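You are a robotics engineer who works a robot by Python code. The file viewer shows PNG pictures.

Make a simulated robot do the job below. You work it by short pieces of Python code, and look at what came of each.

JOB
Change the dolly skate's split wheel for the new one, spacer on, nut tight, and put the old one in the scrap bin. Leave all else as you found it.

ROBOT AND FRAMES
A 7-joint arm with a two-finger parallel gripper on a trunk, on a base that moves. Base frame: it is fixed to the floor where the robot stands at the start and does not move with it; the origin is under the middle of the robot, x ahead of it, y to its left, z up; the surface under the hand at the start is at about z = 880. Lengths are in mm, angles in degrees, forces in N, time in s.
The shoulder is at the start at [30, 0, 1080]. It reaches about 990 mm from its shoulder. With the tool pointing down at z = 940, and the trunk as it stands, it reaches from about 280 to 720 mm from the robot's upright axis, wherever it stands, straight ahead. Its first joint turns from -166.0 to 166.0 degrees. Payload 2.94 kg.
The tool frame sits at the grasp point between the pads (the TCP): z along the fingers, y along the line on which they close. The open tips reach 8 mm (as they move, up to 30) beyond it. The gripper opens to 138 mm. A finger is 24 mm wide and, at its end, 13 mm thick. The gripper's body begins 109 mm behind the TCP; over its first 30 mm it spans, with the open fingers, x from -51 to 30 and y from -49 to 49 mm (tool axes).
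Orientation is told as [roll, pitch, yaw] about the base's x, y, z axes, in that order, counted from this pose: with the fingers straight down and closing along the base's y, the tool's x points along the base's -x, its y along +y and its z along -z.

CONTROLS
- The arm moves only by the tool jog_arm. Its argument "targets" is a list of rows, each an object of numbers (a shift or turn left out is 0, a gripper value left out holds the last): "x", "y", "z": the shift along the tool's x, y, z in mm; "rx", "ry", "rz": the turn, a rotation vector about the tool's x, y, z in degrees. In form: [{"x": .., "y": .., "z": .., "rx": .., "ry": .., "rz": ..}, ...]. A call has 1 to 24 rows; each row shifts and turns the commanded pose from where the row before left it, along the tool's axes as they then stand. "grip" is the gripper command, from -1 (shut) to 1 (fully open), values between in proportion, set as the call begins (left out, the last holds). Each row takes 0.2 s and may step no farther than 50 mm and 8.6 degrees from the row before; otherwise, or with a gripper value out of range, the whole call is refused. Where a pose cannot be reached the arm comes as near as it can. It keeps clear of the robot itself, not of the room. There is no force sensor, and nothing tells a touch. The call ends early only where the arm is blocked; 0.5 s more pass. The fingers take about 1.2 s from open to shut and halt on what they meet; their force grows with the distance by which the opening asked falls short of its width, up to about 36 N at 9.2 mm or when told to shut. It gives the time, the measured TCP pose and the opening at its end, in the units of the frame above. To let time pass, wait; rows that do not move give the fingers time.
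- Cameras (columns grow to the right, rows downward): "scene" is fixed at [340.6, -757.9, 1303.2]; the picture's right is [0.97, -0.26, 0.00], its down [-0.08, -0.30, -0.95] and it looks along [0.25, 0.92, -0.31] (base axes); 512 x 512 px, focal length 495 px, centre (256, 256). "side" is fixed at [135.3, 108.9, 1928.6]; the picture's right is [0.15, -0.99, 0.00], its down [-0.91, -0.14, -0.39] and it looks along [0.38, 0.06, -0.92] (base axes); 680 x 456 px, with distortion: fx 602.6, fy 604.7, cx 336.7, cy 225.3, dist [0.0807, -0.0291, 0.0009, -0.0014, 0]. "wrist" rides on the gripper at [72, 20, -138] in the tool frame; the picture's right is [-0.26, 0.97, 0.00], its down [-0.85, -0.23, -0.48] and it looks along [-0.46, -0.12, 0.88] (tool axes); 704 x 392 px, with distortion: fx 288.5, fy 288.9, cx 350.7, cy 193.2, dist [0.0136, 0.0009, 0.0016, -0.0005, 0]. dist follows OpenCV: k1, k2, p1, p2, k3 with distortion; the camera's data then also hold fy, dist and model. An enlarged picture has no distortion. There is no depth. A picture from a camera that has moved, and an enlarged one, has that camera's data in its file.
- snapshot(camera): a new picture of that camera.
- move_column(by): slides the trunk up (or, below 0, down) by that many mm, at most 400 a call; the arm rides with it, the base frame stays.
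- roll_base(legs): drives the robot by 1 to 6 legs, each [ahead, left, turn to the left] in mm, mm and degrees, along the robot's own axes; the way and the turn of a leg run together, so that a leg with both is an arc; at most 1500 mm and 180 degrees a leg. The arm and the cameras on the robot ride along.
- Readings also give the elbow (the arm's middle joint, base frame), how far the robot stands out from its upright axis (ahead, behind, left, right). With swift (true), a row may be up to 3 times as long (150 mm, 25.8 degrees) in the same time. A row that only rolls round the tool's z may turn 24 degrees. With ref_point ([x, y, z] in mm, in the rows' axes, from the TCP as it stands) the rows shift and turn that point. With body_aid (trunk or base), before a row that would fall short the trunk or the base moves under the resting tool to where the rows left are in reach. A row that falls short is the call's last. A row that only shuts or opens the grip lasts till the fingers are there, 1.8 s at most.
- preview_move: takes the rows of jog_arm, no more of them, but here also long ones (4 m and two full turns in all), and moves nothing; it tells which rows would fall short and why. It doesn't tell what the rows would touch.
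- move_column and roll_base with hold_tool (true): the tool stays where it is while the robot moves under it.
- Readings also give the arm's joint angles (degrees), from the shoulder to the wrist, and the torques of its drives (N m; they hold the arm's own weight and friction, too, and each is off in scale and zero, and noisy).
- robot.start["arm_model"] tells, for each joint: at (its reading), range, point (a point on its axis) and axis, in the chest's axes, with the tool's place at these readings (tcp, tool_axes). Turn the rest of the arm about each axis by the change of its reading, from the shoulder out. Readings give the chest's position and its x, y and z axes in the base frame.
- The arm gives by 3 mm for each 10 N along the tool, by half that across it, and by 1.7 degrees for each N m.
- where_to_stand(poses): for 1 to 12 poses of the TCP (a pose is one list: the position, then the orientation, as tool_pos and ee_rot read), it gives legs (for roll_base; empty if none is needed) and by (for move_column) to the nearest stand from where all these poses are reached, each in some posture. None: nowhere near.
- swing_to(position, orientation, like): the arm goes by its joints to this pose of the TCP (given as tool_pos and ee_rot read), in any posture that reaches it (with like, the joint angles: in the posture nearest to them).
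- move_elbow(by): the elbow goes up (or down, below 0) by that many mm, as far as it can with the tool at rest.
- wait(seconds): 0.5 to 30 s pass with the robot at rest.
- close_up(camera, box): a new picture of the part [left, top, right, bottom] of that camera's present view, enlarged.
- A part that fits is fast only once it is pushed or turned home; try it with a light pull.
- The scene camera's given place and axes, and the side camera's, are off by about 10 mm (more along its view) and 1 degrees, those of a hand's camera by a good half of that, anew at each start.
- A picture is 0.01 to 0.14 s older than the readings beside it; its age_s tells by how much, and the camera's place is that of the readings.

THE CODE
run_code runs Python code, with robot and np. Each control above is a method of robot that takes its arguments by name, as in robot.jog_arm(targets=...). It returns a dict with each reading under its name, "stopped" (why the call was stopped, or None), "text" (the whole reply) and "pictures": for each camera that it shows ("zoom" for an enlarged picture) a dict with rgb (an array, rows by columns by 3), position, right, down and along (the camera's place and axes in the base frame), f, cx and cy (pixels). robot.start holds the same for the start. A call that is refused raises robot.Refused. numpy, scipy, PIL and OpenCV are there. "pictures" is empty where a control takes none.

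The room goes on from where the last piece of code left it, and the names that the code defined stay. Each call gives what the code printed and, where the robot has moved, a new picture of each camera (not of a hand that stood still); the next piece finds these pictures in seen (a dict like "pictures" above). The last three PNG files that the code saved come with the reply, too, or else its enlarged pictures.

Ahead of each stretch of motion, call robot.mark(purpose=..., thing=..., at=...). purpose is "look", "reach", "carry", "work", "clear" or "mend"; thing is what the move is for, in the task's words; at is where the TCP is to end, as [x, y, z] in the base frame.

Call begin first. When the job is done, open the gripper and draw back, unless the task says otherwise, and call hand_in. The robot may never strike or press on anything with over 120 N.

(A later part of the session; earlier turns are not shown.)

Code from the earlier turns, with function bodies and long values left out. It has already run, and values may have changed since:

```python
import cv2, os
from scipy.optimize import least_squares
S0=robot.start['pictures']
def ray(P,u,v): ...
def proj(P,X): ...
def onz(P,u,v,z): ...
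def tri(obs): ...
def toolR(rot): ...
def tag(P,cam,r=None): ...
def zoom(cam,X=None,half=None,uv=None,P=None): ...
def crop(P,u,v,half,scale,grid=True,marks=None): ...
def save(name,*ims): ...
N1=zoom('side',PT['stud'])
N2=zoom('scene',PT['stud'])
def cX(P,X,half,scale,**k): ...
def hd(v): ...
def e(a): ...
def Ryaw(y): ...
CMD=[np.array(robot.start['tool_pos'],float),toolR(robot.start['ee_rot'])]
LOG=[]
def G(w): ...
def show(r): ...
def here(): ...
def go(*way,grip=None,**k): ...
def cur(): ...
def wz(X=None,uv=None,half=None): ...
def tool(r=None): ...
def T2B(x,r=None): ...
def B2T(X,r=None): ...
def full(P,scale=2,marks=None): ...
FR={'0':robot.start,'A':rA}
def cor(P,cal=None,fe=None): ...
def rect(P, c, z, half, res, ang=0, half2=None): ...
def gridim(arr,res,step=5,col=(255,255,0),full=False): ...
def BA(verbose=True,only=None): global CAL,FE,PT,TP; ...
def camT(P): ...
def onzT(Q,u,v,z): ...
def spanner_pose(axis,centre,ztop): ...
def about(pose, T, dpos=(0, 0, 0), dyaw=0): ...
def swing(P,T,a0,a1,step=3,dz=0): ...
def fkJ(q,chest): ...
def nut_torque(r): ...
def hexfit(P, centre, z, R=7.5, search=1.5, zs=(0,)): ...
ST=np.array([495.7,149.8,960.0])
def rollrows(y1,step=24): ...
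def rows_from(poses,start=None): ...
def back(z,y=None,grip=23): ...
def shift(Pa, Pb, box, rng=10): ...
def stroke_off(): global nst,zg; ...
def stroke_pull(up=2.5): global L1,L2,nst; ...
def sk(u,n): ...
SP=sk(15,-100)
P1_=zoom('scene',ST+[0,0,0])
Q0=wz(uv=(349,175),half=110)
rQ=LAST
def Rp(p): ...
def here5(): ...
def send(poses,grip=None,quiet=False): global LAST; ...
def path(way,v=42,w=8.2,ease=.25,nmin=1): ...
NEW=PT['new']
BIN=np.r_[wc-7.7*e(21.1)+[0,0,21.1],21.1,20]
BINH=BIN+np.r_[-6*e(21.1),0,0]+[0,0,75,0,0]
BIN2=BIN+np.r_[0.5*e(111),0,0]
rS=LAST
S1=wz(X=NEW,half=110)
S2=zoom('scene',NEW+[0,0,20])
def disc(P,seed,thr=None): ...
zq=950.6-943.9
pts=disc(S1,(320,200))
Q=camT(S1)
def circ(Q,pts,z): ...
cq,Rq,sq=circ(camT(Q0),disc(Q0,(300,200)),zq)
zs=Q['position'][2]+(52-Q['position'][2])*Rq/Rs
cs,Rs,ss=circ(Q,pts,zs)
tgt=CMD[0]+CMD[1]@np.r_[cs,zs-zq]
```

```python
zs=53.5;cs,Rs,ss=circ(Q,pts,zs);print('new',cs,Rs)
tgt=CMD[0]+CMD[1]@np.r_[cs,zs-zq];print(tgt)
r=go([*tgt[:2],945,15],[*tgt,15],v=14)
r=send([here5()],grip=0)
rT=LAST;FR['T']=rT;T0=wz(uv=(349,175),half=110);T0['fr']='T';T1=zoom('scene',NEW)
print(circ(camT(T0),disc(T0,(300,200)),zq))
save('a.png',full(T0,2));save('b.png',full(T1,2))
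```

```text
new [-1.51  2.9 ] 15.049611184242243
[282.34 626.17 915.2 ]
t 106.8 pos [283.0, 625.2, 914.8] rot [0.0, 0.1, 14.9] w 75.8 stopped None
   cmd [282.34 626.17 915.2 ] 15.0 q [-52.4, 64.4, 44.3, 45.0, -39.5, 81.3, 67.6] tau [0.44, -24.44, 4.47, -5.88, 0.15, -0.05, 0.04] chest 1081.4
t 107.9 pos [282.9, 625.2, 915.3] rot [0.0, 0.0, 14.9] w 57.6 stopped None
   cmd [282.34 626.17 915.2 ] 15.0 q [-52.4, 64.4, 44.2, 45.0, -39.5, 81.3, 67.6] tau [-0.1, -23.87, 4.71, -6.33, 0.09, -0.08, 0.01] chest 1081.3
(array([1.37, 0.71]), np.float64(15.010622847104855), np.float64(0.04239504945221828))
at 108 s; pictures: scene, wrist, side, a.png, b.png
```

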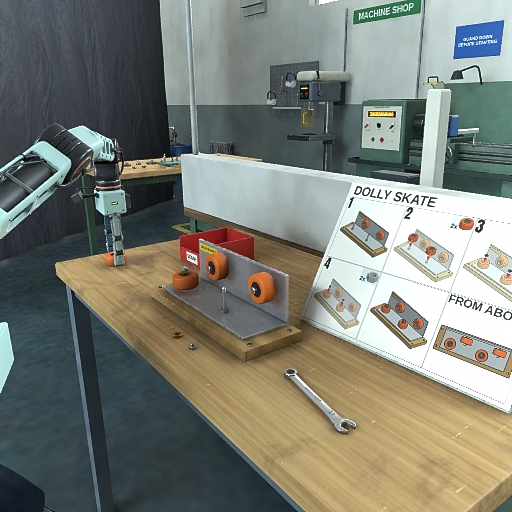

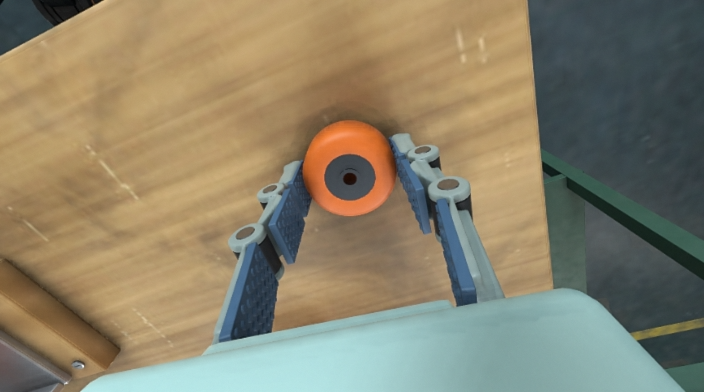

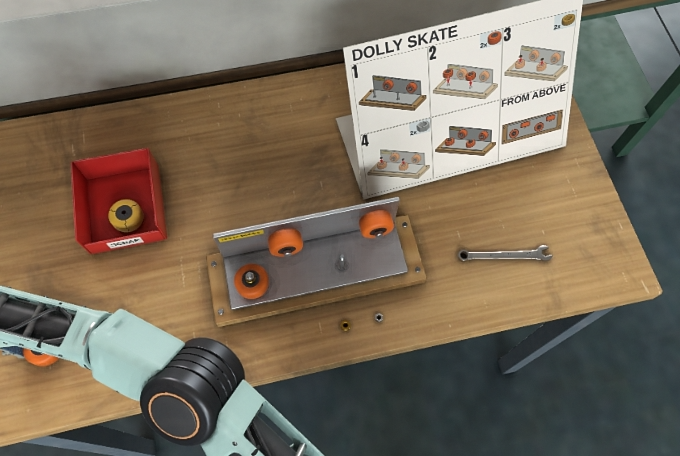

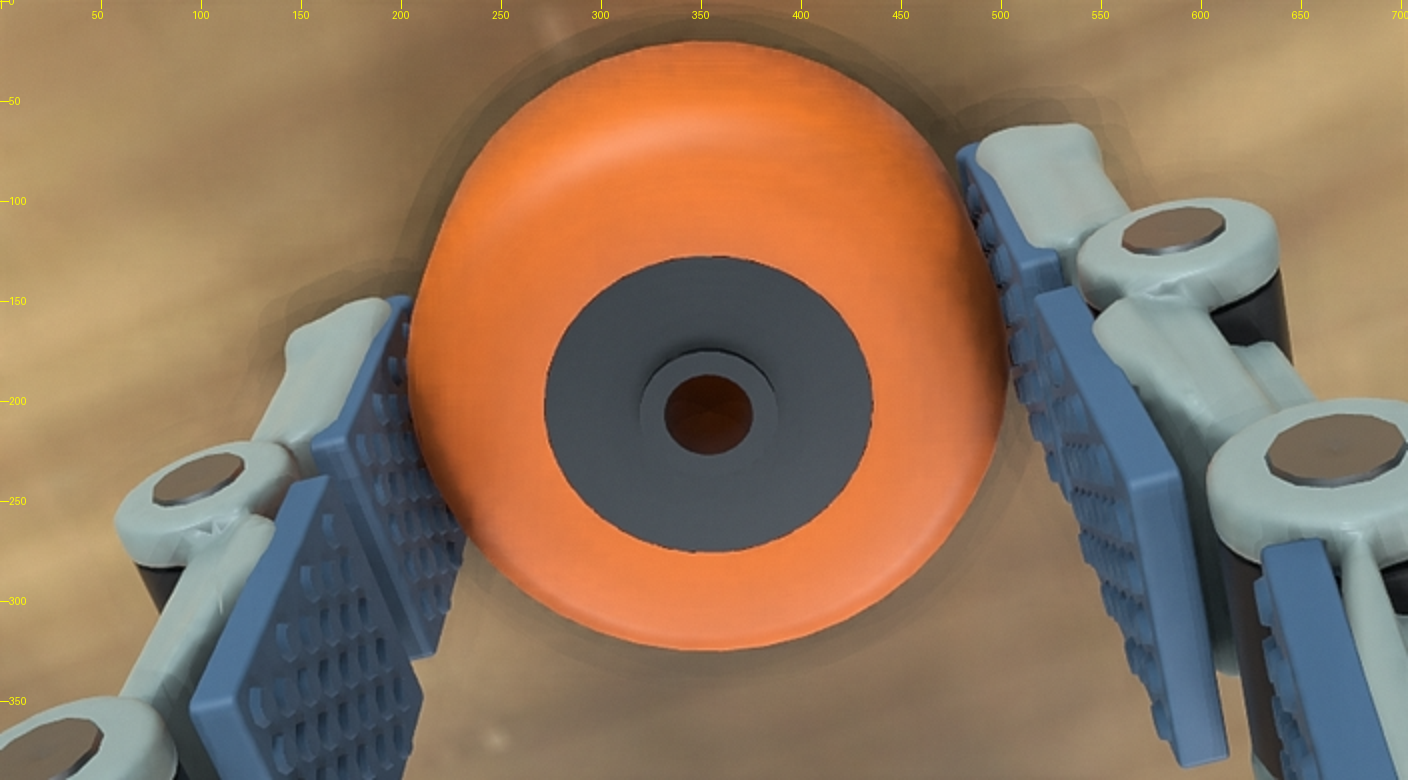

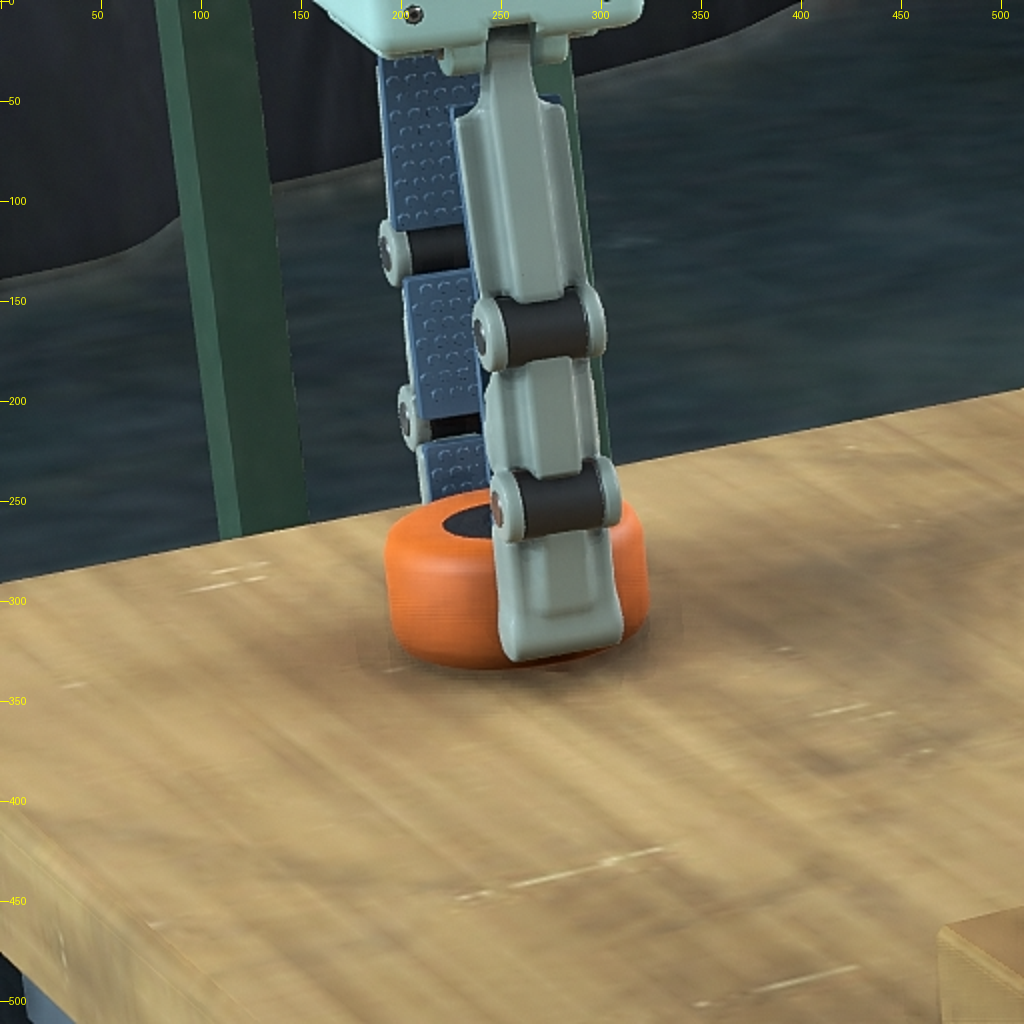

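```python
WH=np.array([495.9,149.4])+0.6*e(14)[:2]
robot.mark(purpose='carry',thing='new wheel',at=[float(WH[0]),float(WH[1]),950])
r=go([284,622,945,15],[*sk(300,-45),1030,15],[*sk(70,-30),1030,14],[*sk(3,-2),1018,14],[*WH,1004,14],v=40)
rU=LAST;FR['U']=rU
U1=zoom('scene',ST+[0,0,0]);U2=zoom('side',ST+[0,0,20]);U3=wz(uv=(349,175),half=110);U3['fr']='U'
print(circ(camT(U3),disc(U3,(300,200)),zq))
def ring3(c,z,R): return np.array([np.r_[c[:2],z]+R*e(a) for a in range(0,361,6)])
zc=1004-22.5
save('a.png',full(U1,2,[(proj(cor(U1),ring3(PT['stud'],zc,29)),'cyan'),(proj(cor(U1),[PT['stud'],np.r_[PT['stud'][:2],1000]]),'cyan')]))
save('b.png',full(U2,2,[(proj(cor(U2),ring3(PT['stud'],zc,29)),'cyan'),(proj(cor(U2),ring3(PT['stud'],1004-6.7,15)),'cyan')]))
```

```text
t 111.8 pos [497.0, 147.5, 1004.0] rot [0.1, 0.0, 13.8] w 57.6 stopped None
   cmd [ 496.48  149.55 1004.  ] 14.0 q [21.3, 29.7, 52.6, 95.7, -25.1, 67.3, 23.7] tau [0.51, -14.52, 4.27, -7.14, 0.14, -0.09, -0.07] chest 1078.7
(array([ 0.96, -0.17]), np.float64(15.070898843183793), np.float64(0.037955254356322854))
at 112 s; pictures: scene, wrist, side, a.png, b.png
```

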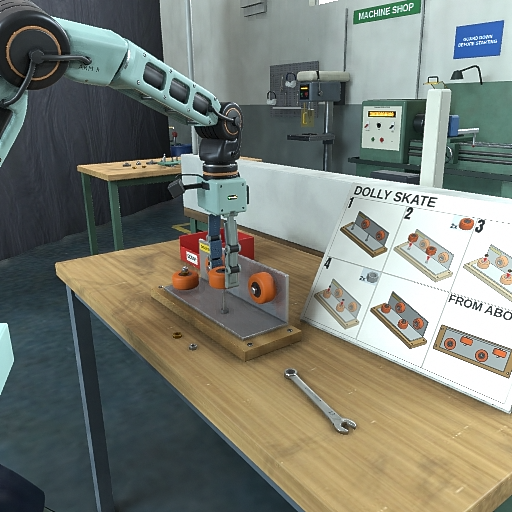

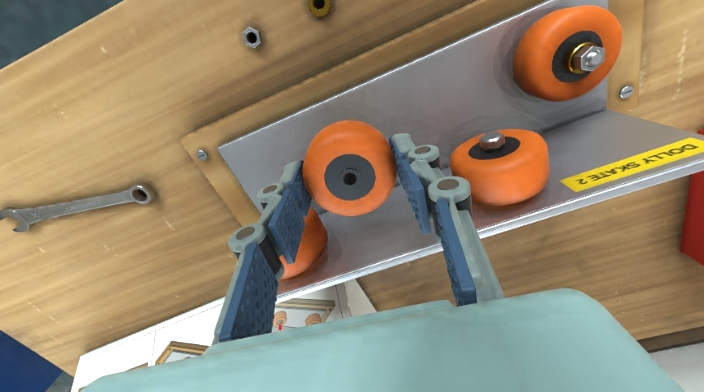

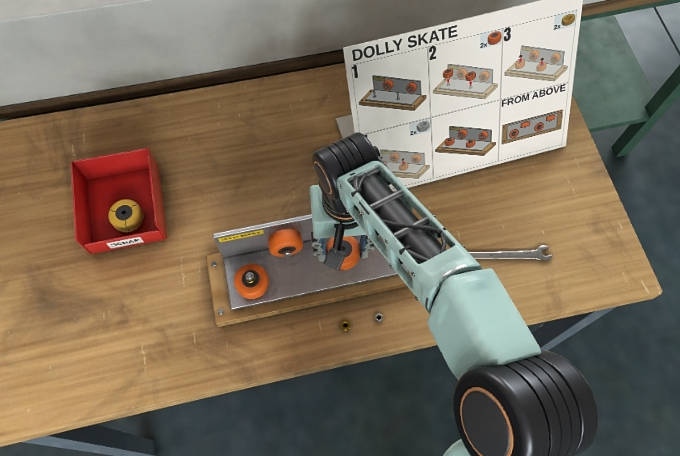

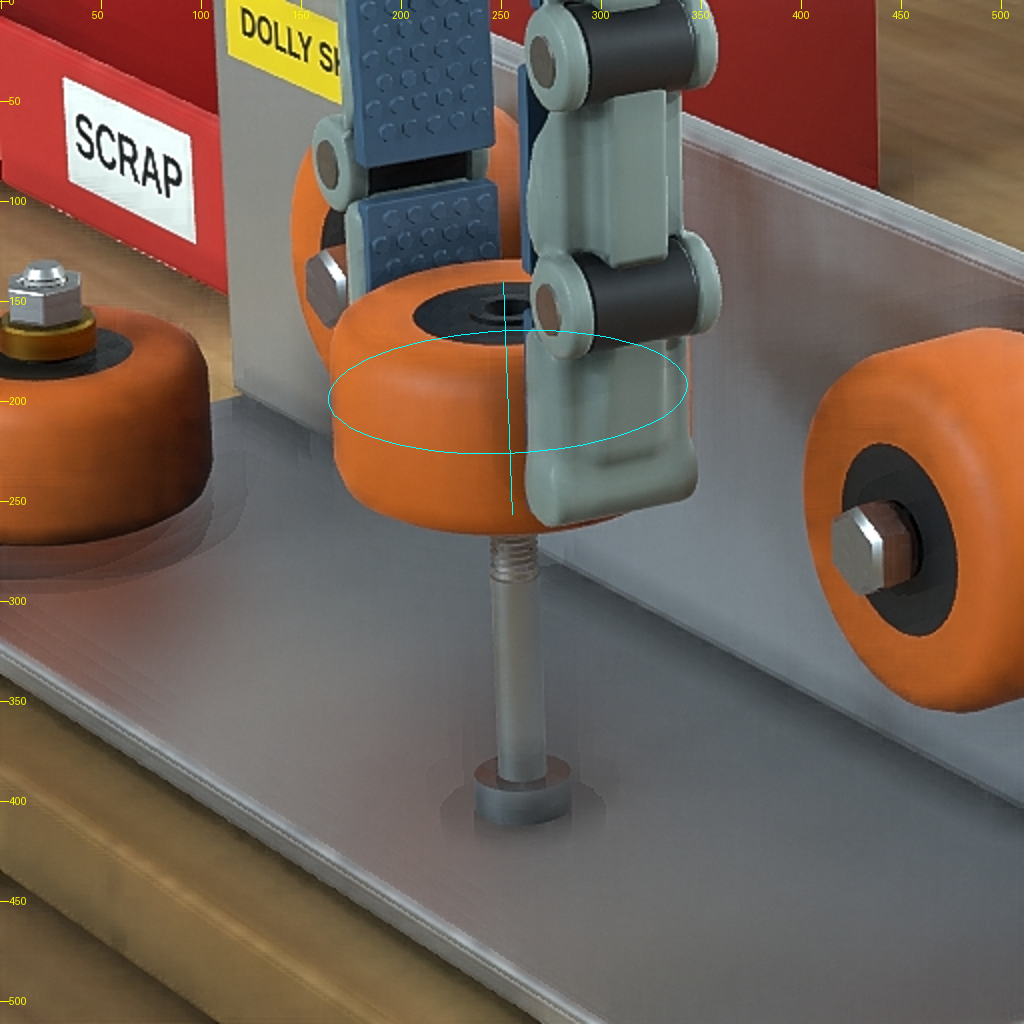

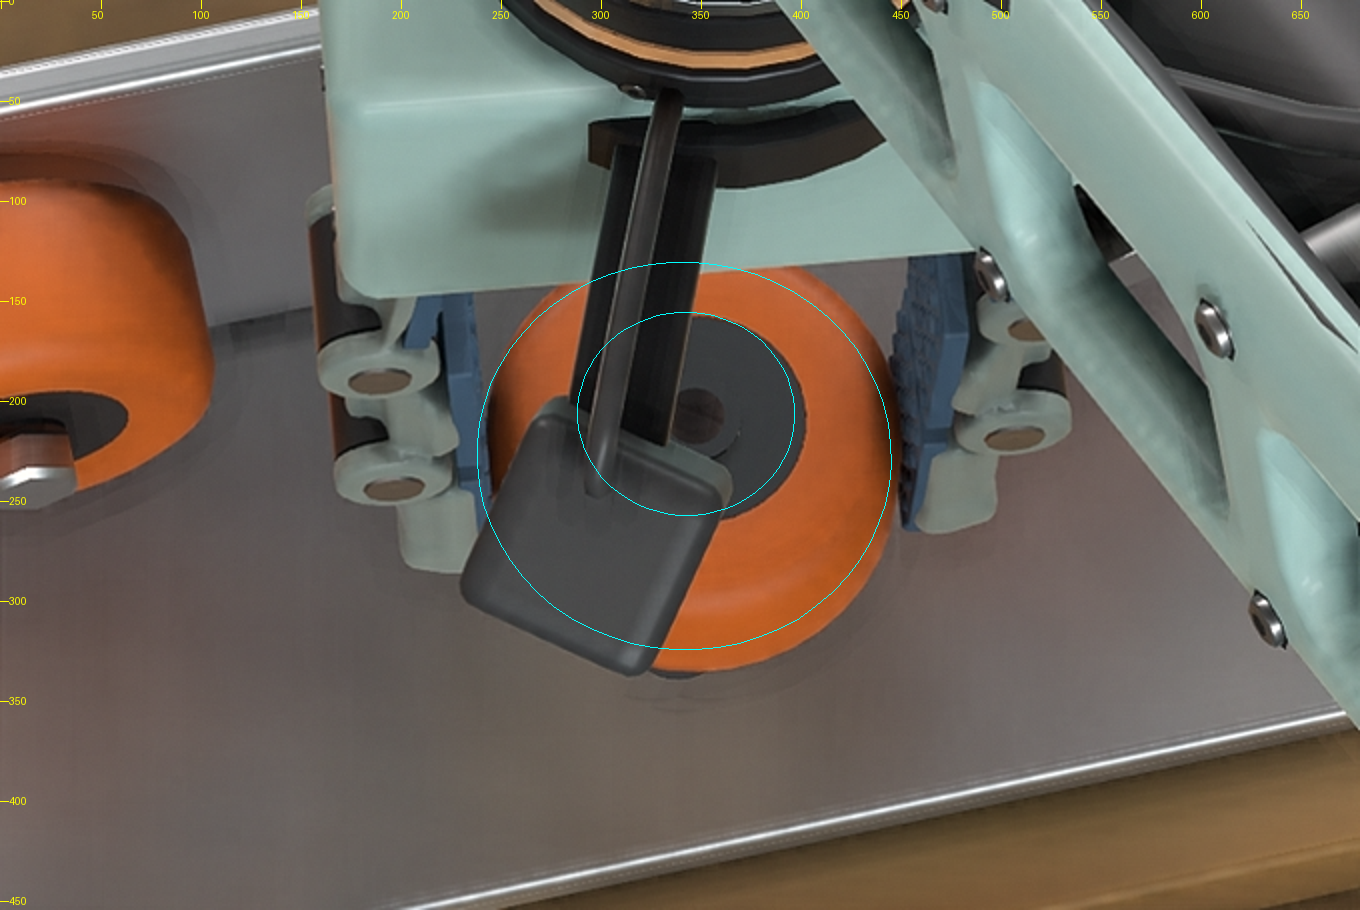

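```python
STf,_=tri([(cor(N1),340.3,225.3),(cor(N2),255.7,251.8)]);print('stud by fixed cameras',STf)
Bc,res_=tri([(cor(U2),348,207.5),(cor(U1),254,154.5)]);print('bore',Bc,res_,Bc-STf)
d=(STf-Bc)[:2]
r=go(here5()+[d[0],d[1],-3,0,0],v=2)
U4=zoom('scene',ST+[0,0,0]);U5=zoom('side',ST+[0,0,20]);rV=LAST
zt=Bc[2]-3
save('a.png',crop(U4,254,165,50,6,marks=[(proj(cor(U4),ring3(STf,zt,4.2)),'cyan'),(proj(cor(U4),ring3(STf,zt-.7,15)),'cyan')]),crop(U5,345,210,60,5,marks=[(proj(cor(U5),ring3(STf,zt,4.2)),'cyan'),(proj(cor(U5),ring3(STf,zt-.7,15)),'cyan')]))
```

```text
stud by fixed cameras [495.67 149.41 960.51]
bore [496.01 147.84 995.74] [np.float64(0.020458791424709886), np.float64(0.02045879142467039)] [ 0.34 -1.57 35.23]
t 112.5 pos [495.9, 150.5, 999.7] rot [0.2, 0.1, 13.8] w 57.6 stopped None
   cmd [ 496.14  151.11 1001.  ] 14.0 q [20.9, 29.9, 52.4, 95.9, -25.2, 66.9, 24.1] tau [-0.14, -14.12, 4.19, -7.77, -0.03, 0.1, 0.01] chest 1078.7
at 113 s; pictures: scene, wrist, side, a.png
```

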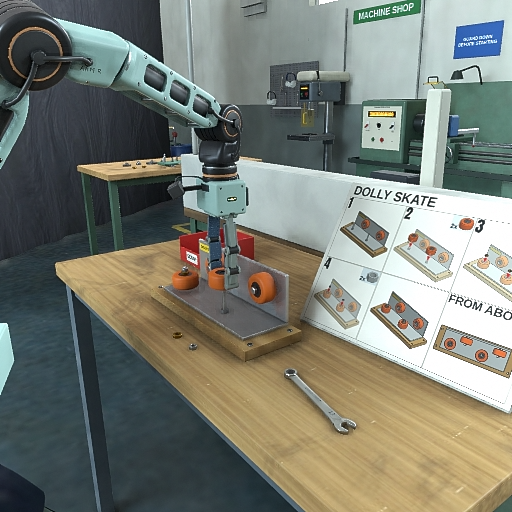

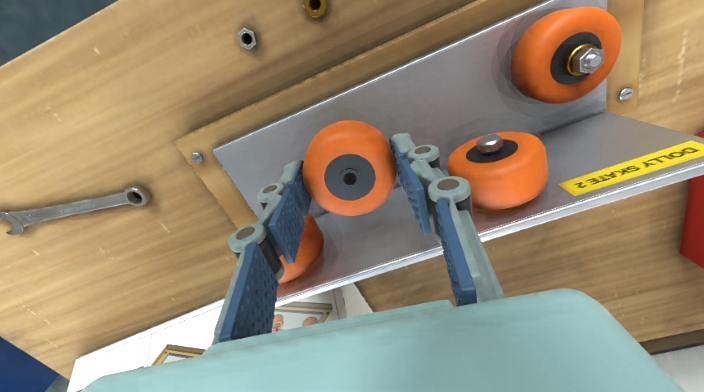

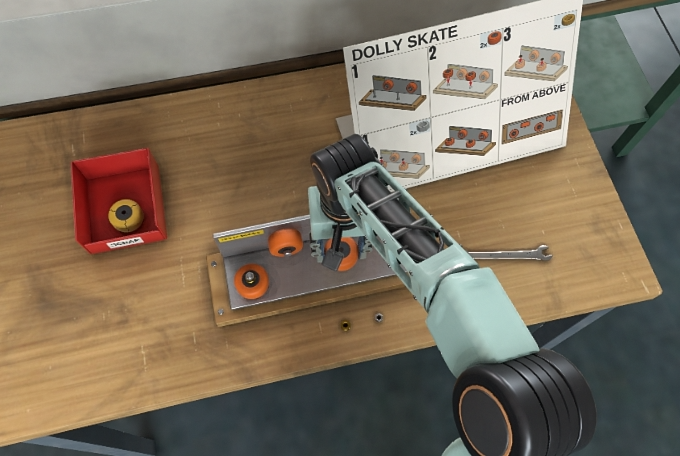

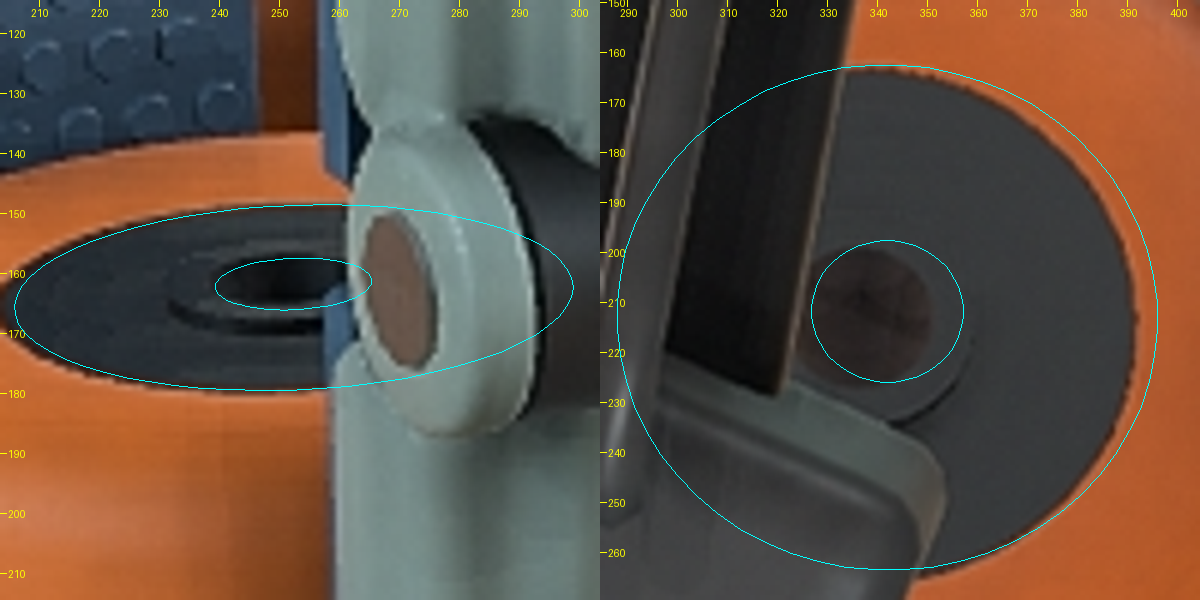

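```python
robot.mark(purpose='work',thing='new wheel',at=[496.4,150.0,950])
r=send([np.array([496.4,150.0,z,14]) for z in (1001,1000.3,999,997,995)])
U4=zoom('scene',ST+[0,0,0]);U5=zoom('side',ST+[0,0,20]);U6=wz(uv=(349,175),half=110);U6['fr']='U'
print(circ(camT(U6),disc(U6,(300,200)),zq))
zt=Bc[2]-9
save('a.png',crop(U4,254,180,50,6,marks=[(proj(cor(U4),ring3(STf,zt,4.2)),'cyan'),(proj(cor(U4),ring3(STf,zt-.7,15)),'cyan')]),crop(U5,345,215,60,5,marks=[(proj(cor(U5),ring3(STf,zt,4.2)),'cyan'),(proj(cor(U5),ring3(STf,zt-.7,15)),'cyan')]))
```

```text
t 113.8 pos [495.8, 148.2, 994.3] rot [0.2, 0.0, 13.8] w 57.6 stopped None
   cmd [496.4 150.  995. ] 14.0 q [21.0, 30.2, 52.1, 96.7, -25.5, 65.9, 24.1] tau [0.84, -14.66, 4.29, -6.96, 0.18, 0.16, -0.15] chest 1078.7
(array([5.59, 2.98]), np.float64(14.090104231901936), np.float64(0.035344767381127795))
at 114 s; pictures: scene, wrist, side, a.png
```

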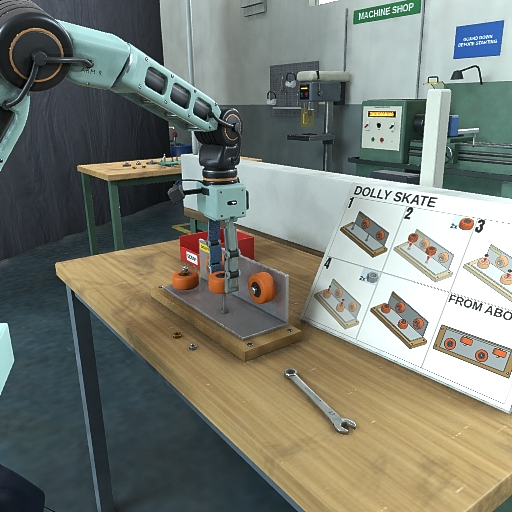

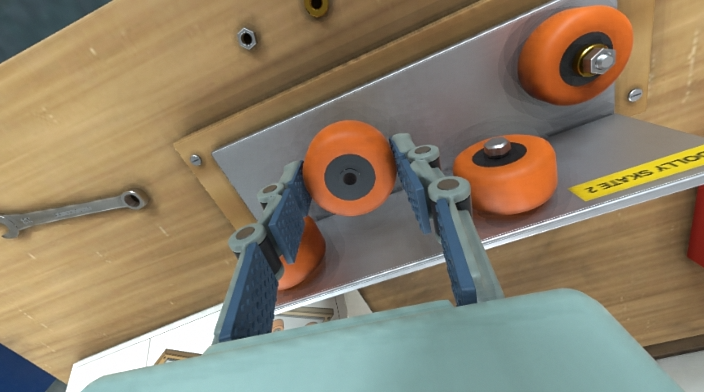

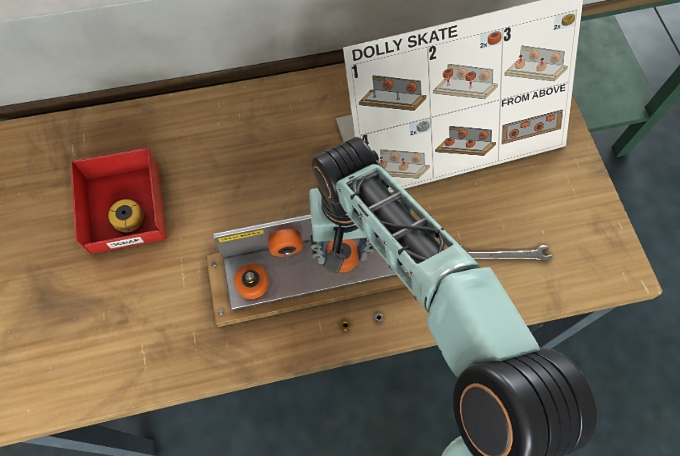

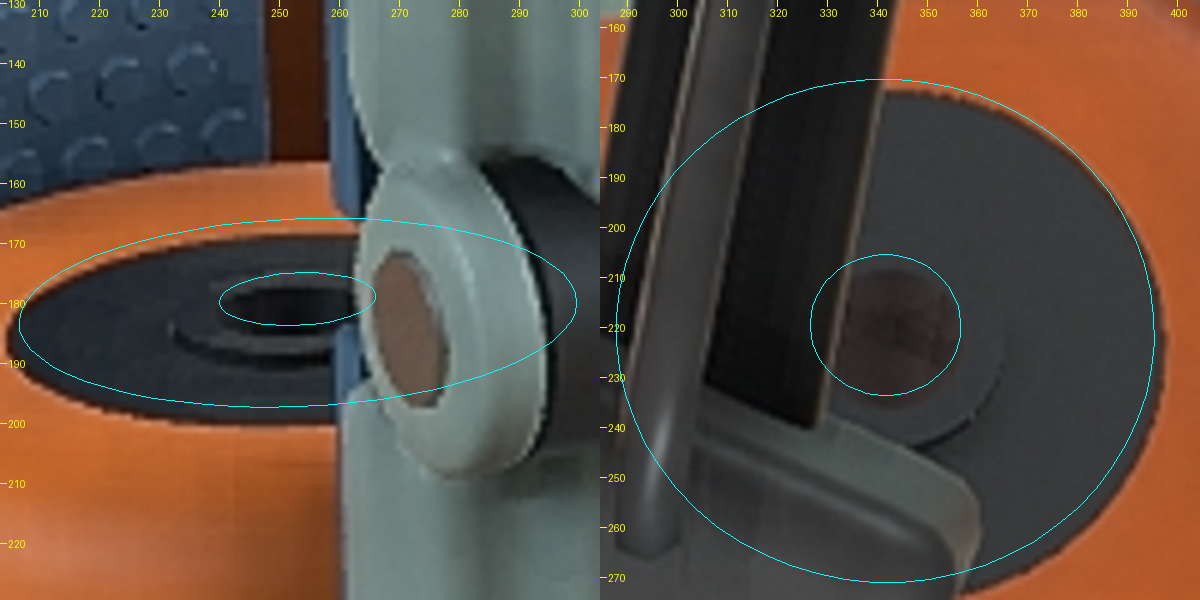

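```python
r=go([496.3,150.1,962,14],[496.3,150.1,952.8,14],v=8)
rW=LAST;FR['W']=rW
W4=zoom('scene',ST+[0,0,0]);W6=wz(uv=(349,175),half=110);W6['fr']='W'
save('a.png',crop(P1_,258,340,110,3),crop(W4,258,340,110,3));save('b.png',full(W6,2))
```

```text
t 115.5 pos [496.3, 148.8, 953.1] rot [0.2, 0.0, 13.8] w 57.6 stopped None
   cmd [496.3 150.1 952.8] 14.0 q [19.7, 33.4, 50.3, 99.7, -28.8, 60.7, 26.6] tau [-0.5, -14.66, 4.53, -7.32, 0.03, 0.0, 0.07] chest 1080.6
at 116 s; pictures: scene, wrist, side, a.png, b.png
```

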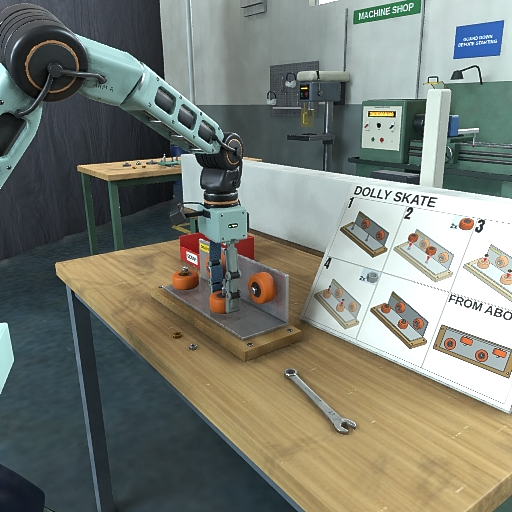

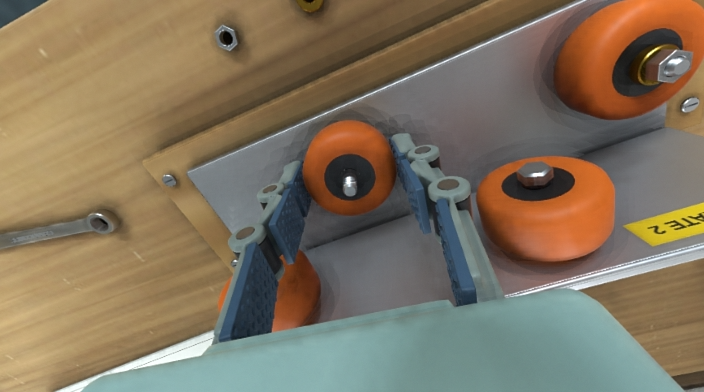

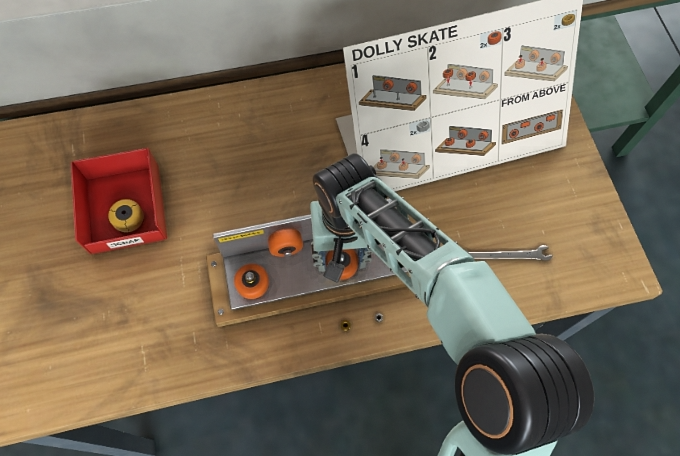

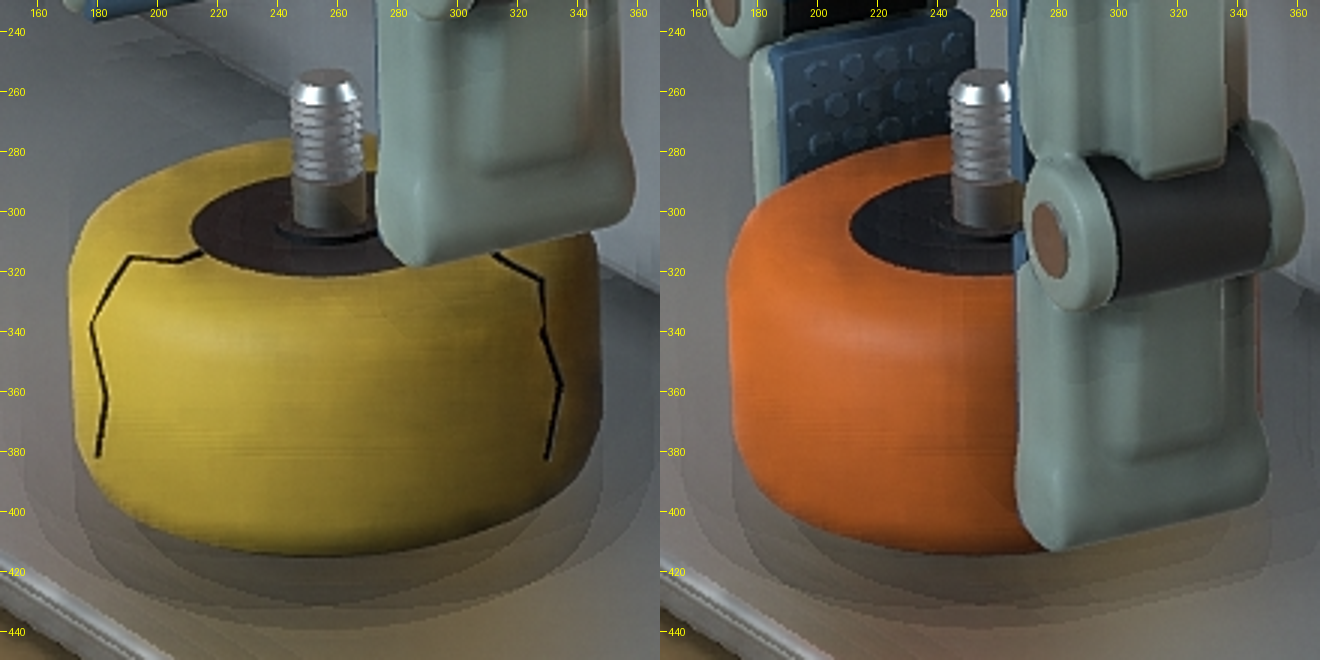

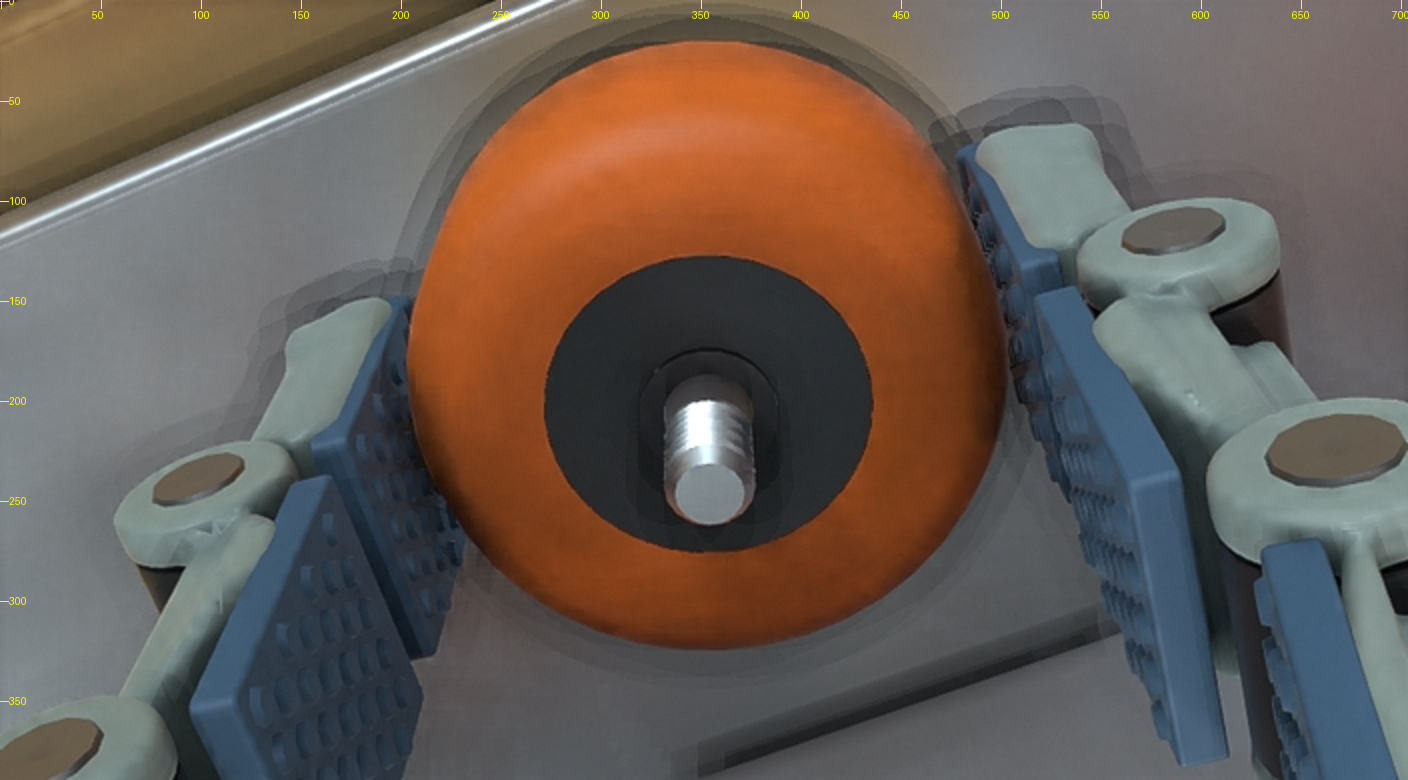

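```python
robot.mark(purpose='clear',thing='new wheel',at=[496.3,150.1,1000])
r=send([here5(),here5()]+path([[496.3,150.1,998,14]],v=16),grip=72,quiet=True)
robot.mark(purpose='reach',thing='spacer',at=[float(SP[0]),float(SP[1]),909.8])
r=go([*sk(6,-40),1000,35],[*sk(14,-94),965,68],[*SP,925,75],v=28,w=7,grip=29)
rX=LAST;FR['X']=rX
X1=wz(uv=(349,168));X1['fr']='X';X2=zoom('scene',[*SP,890])
Q=camT(X1);zt=925-885.3
save('a.png',full(X1,2,[(proj(Q,ring3([0,0],zt,9)),'cyan')]));save('b.png',cX(X2,[*SP,890],80,4))
```

```text
t 120.2 pos [397.4, 124.2, 924.7] rot [-0.2, -0.1, 75.0] w 28.8 stopped None
   cmd [397.16 127.11 925.  ] 75.0 q [38.6, 29.0, 68.9, 122.1, -35.0, 52.0, -24.3] tau [-0.1, -9.96, 4.66, -5.38, 0.13, -0.01, 0.06] chest 1080.5
at 120 s; pictures: scene, wrist, side, a.png, b.png
```

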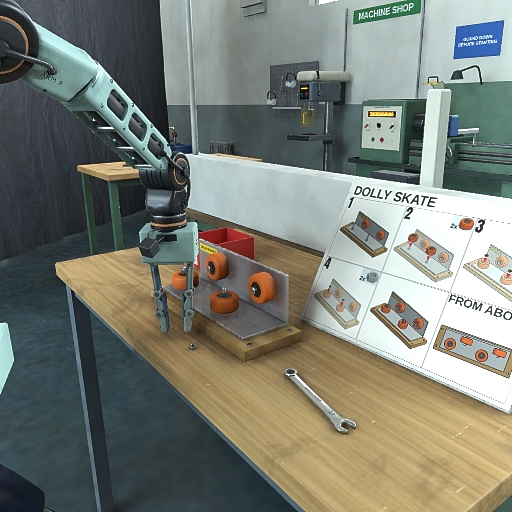

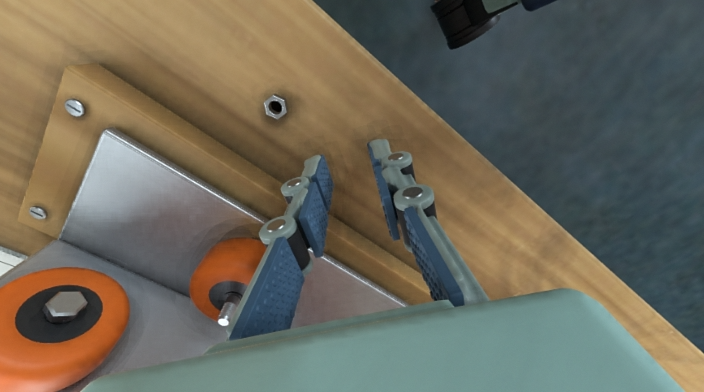

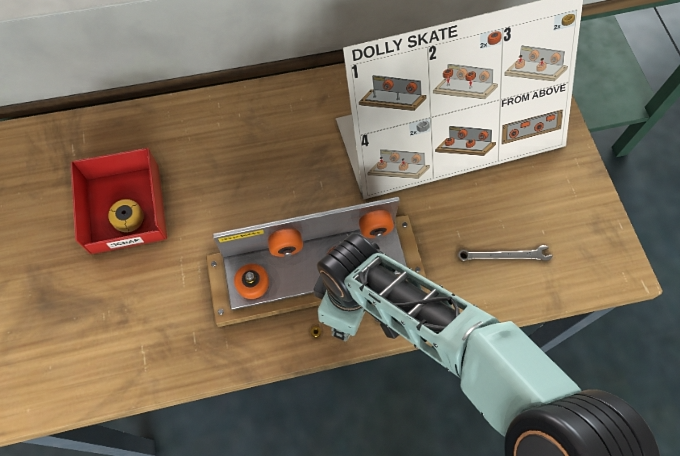

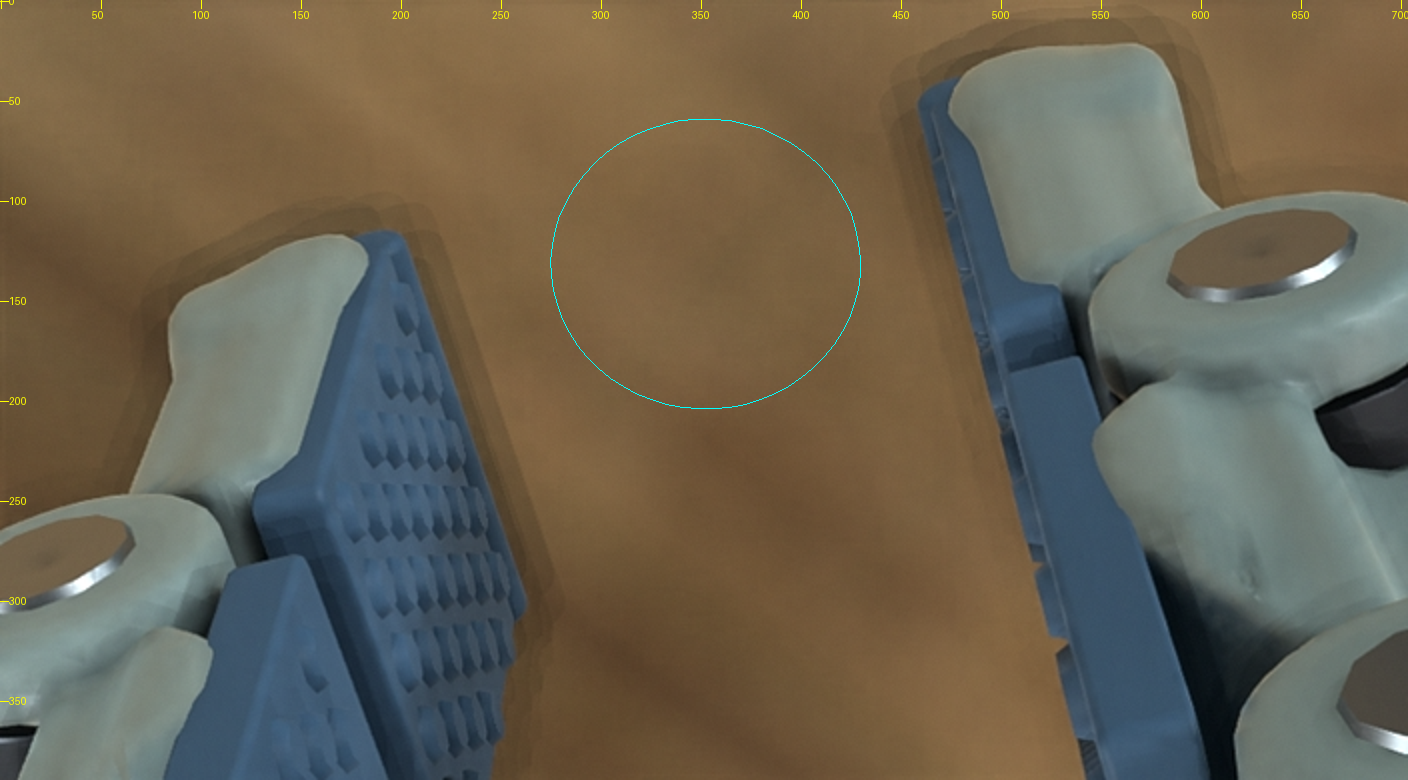

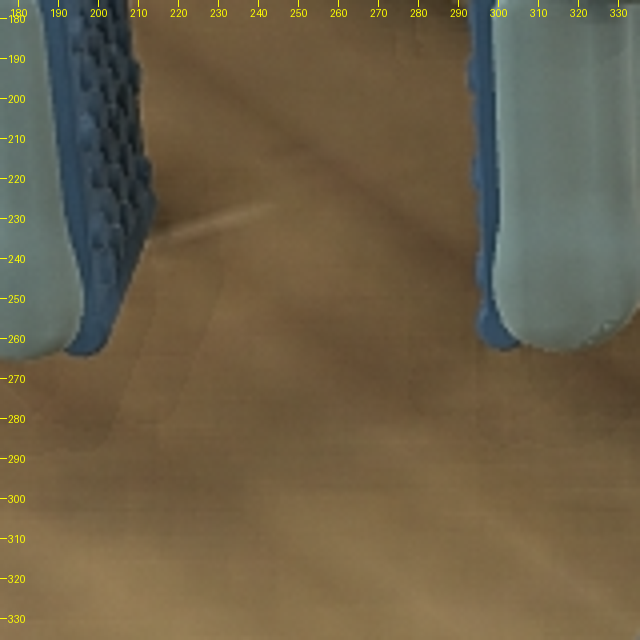

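```python
Y1=zoom('side',uv=(322,328));Xs=onz(cor(S0['side']),316,331,885);print(Xs)
Y2=zoom('scene',Xs)
print(proj(cor(cur()['wrist']),Xs))
save('a.png',full(Y1,2));save('b.png',full(Y2,2))
print([ (l['time_s'],l['tool_pos'],l['grip_width']) for l in LOG[-4:]])
```

```text
[378.74 176.04 885.  ]
[405.2  201.59]
[(113.8, [495.8, 148.2, 994.3], 57.6), (115.5, [496.3, 148.8, 953.1], 57.6), (117.3, [495.4, 148.9, 997.0], 71.6), (120.2, [397.4, 124.2, 924.7], 28.8)]
at 120 s; pictures: a.png, b.png
```

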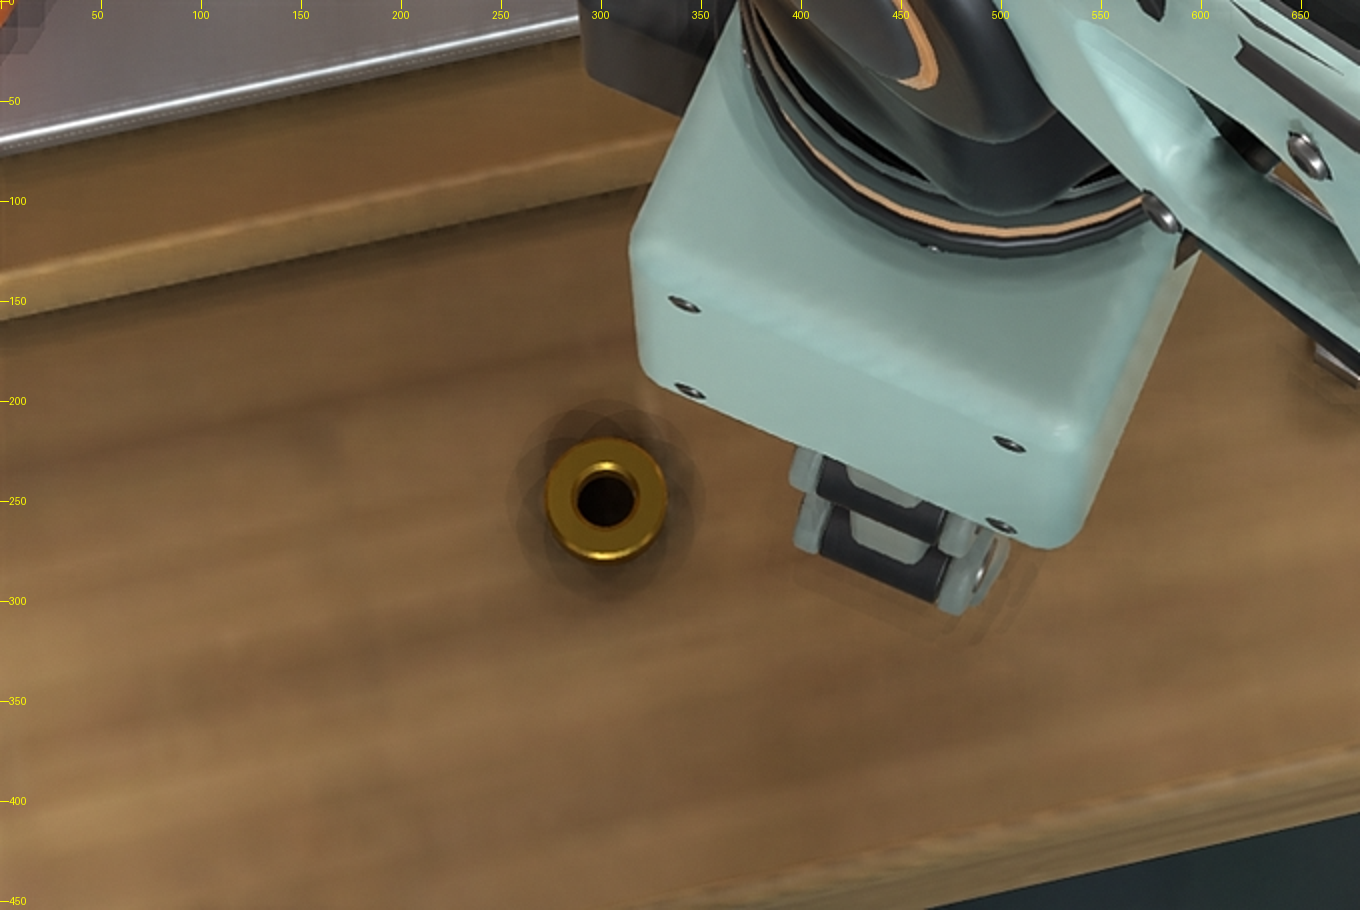

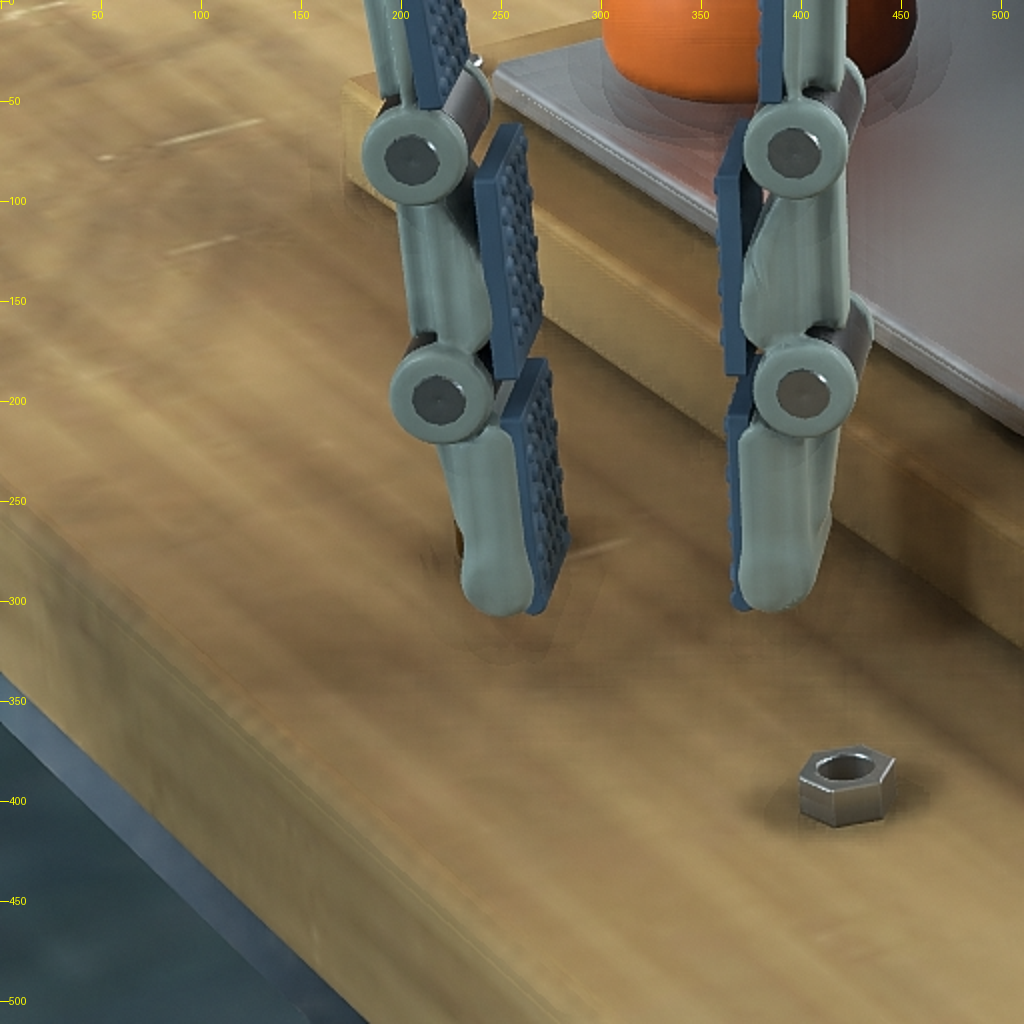

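```python
Xs=onz(cor(Y1),302.5,246.5,885.2);print(Xs)
SP2=Xs[:2]+[0.3,0.8]
robot.mark(purpose='mend',thing='spacer',at=[float(SP2[0]),float(SP2[1]),909.8])
r=go([*(SP*.5+SP2*.5),927,75],[*SP2,923,75],v=16)
rX=LAST;FR['X']=rX
X1=wz(uv=(349,168));X1['fr']='X';X2=zoom('scene',[*SP2,890])
Q=camT(X1);zt=923-885.3
save('a.png',full(X1,2,[(proj(Q,ring3([0,0],zt,9)),'cyan')]));save('b.png',cX(X2,[*SP2,890],80,4))
```

```text
[378.56 176.4  885.2 ]
t 121.6 pos [377.6, 174.5, 923.5] rot [-0.3, 0.0, 75.0] w 28.8 stopped None
   cmd [378.86 177.2  923.  ] 75.0 q [29.3, 28.7, 67.2, 121.8, -34.7, 51.5, -16.8] tau [0.17, -10.27, 4.56, -5.67, 0.15, -0.09, -0.09] chest 1080.5
at 122 s; pictures: scene, wrist, side, a.png, b.png
```

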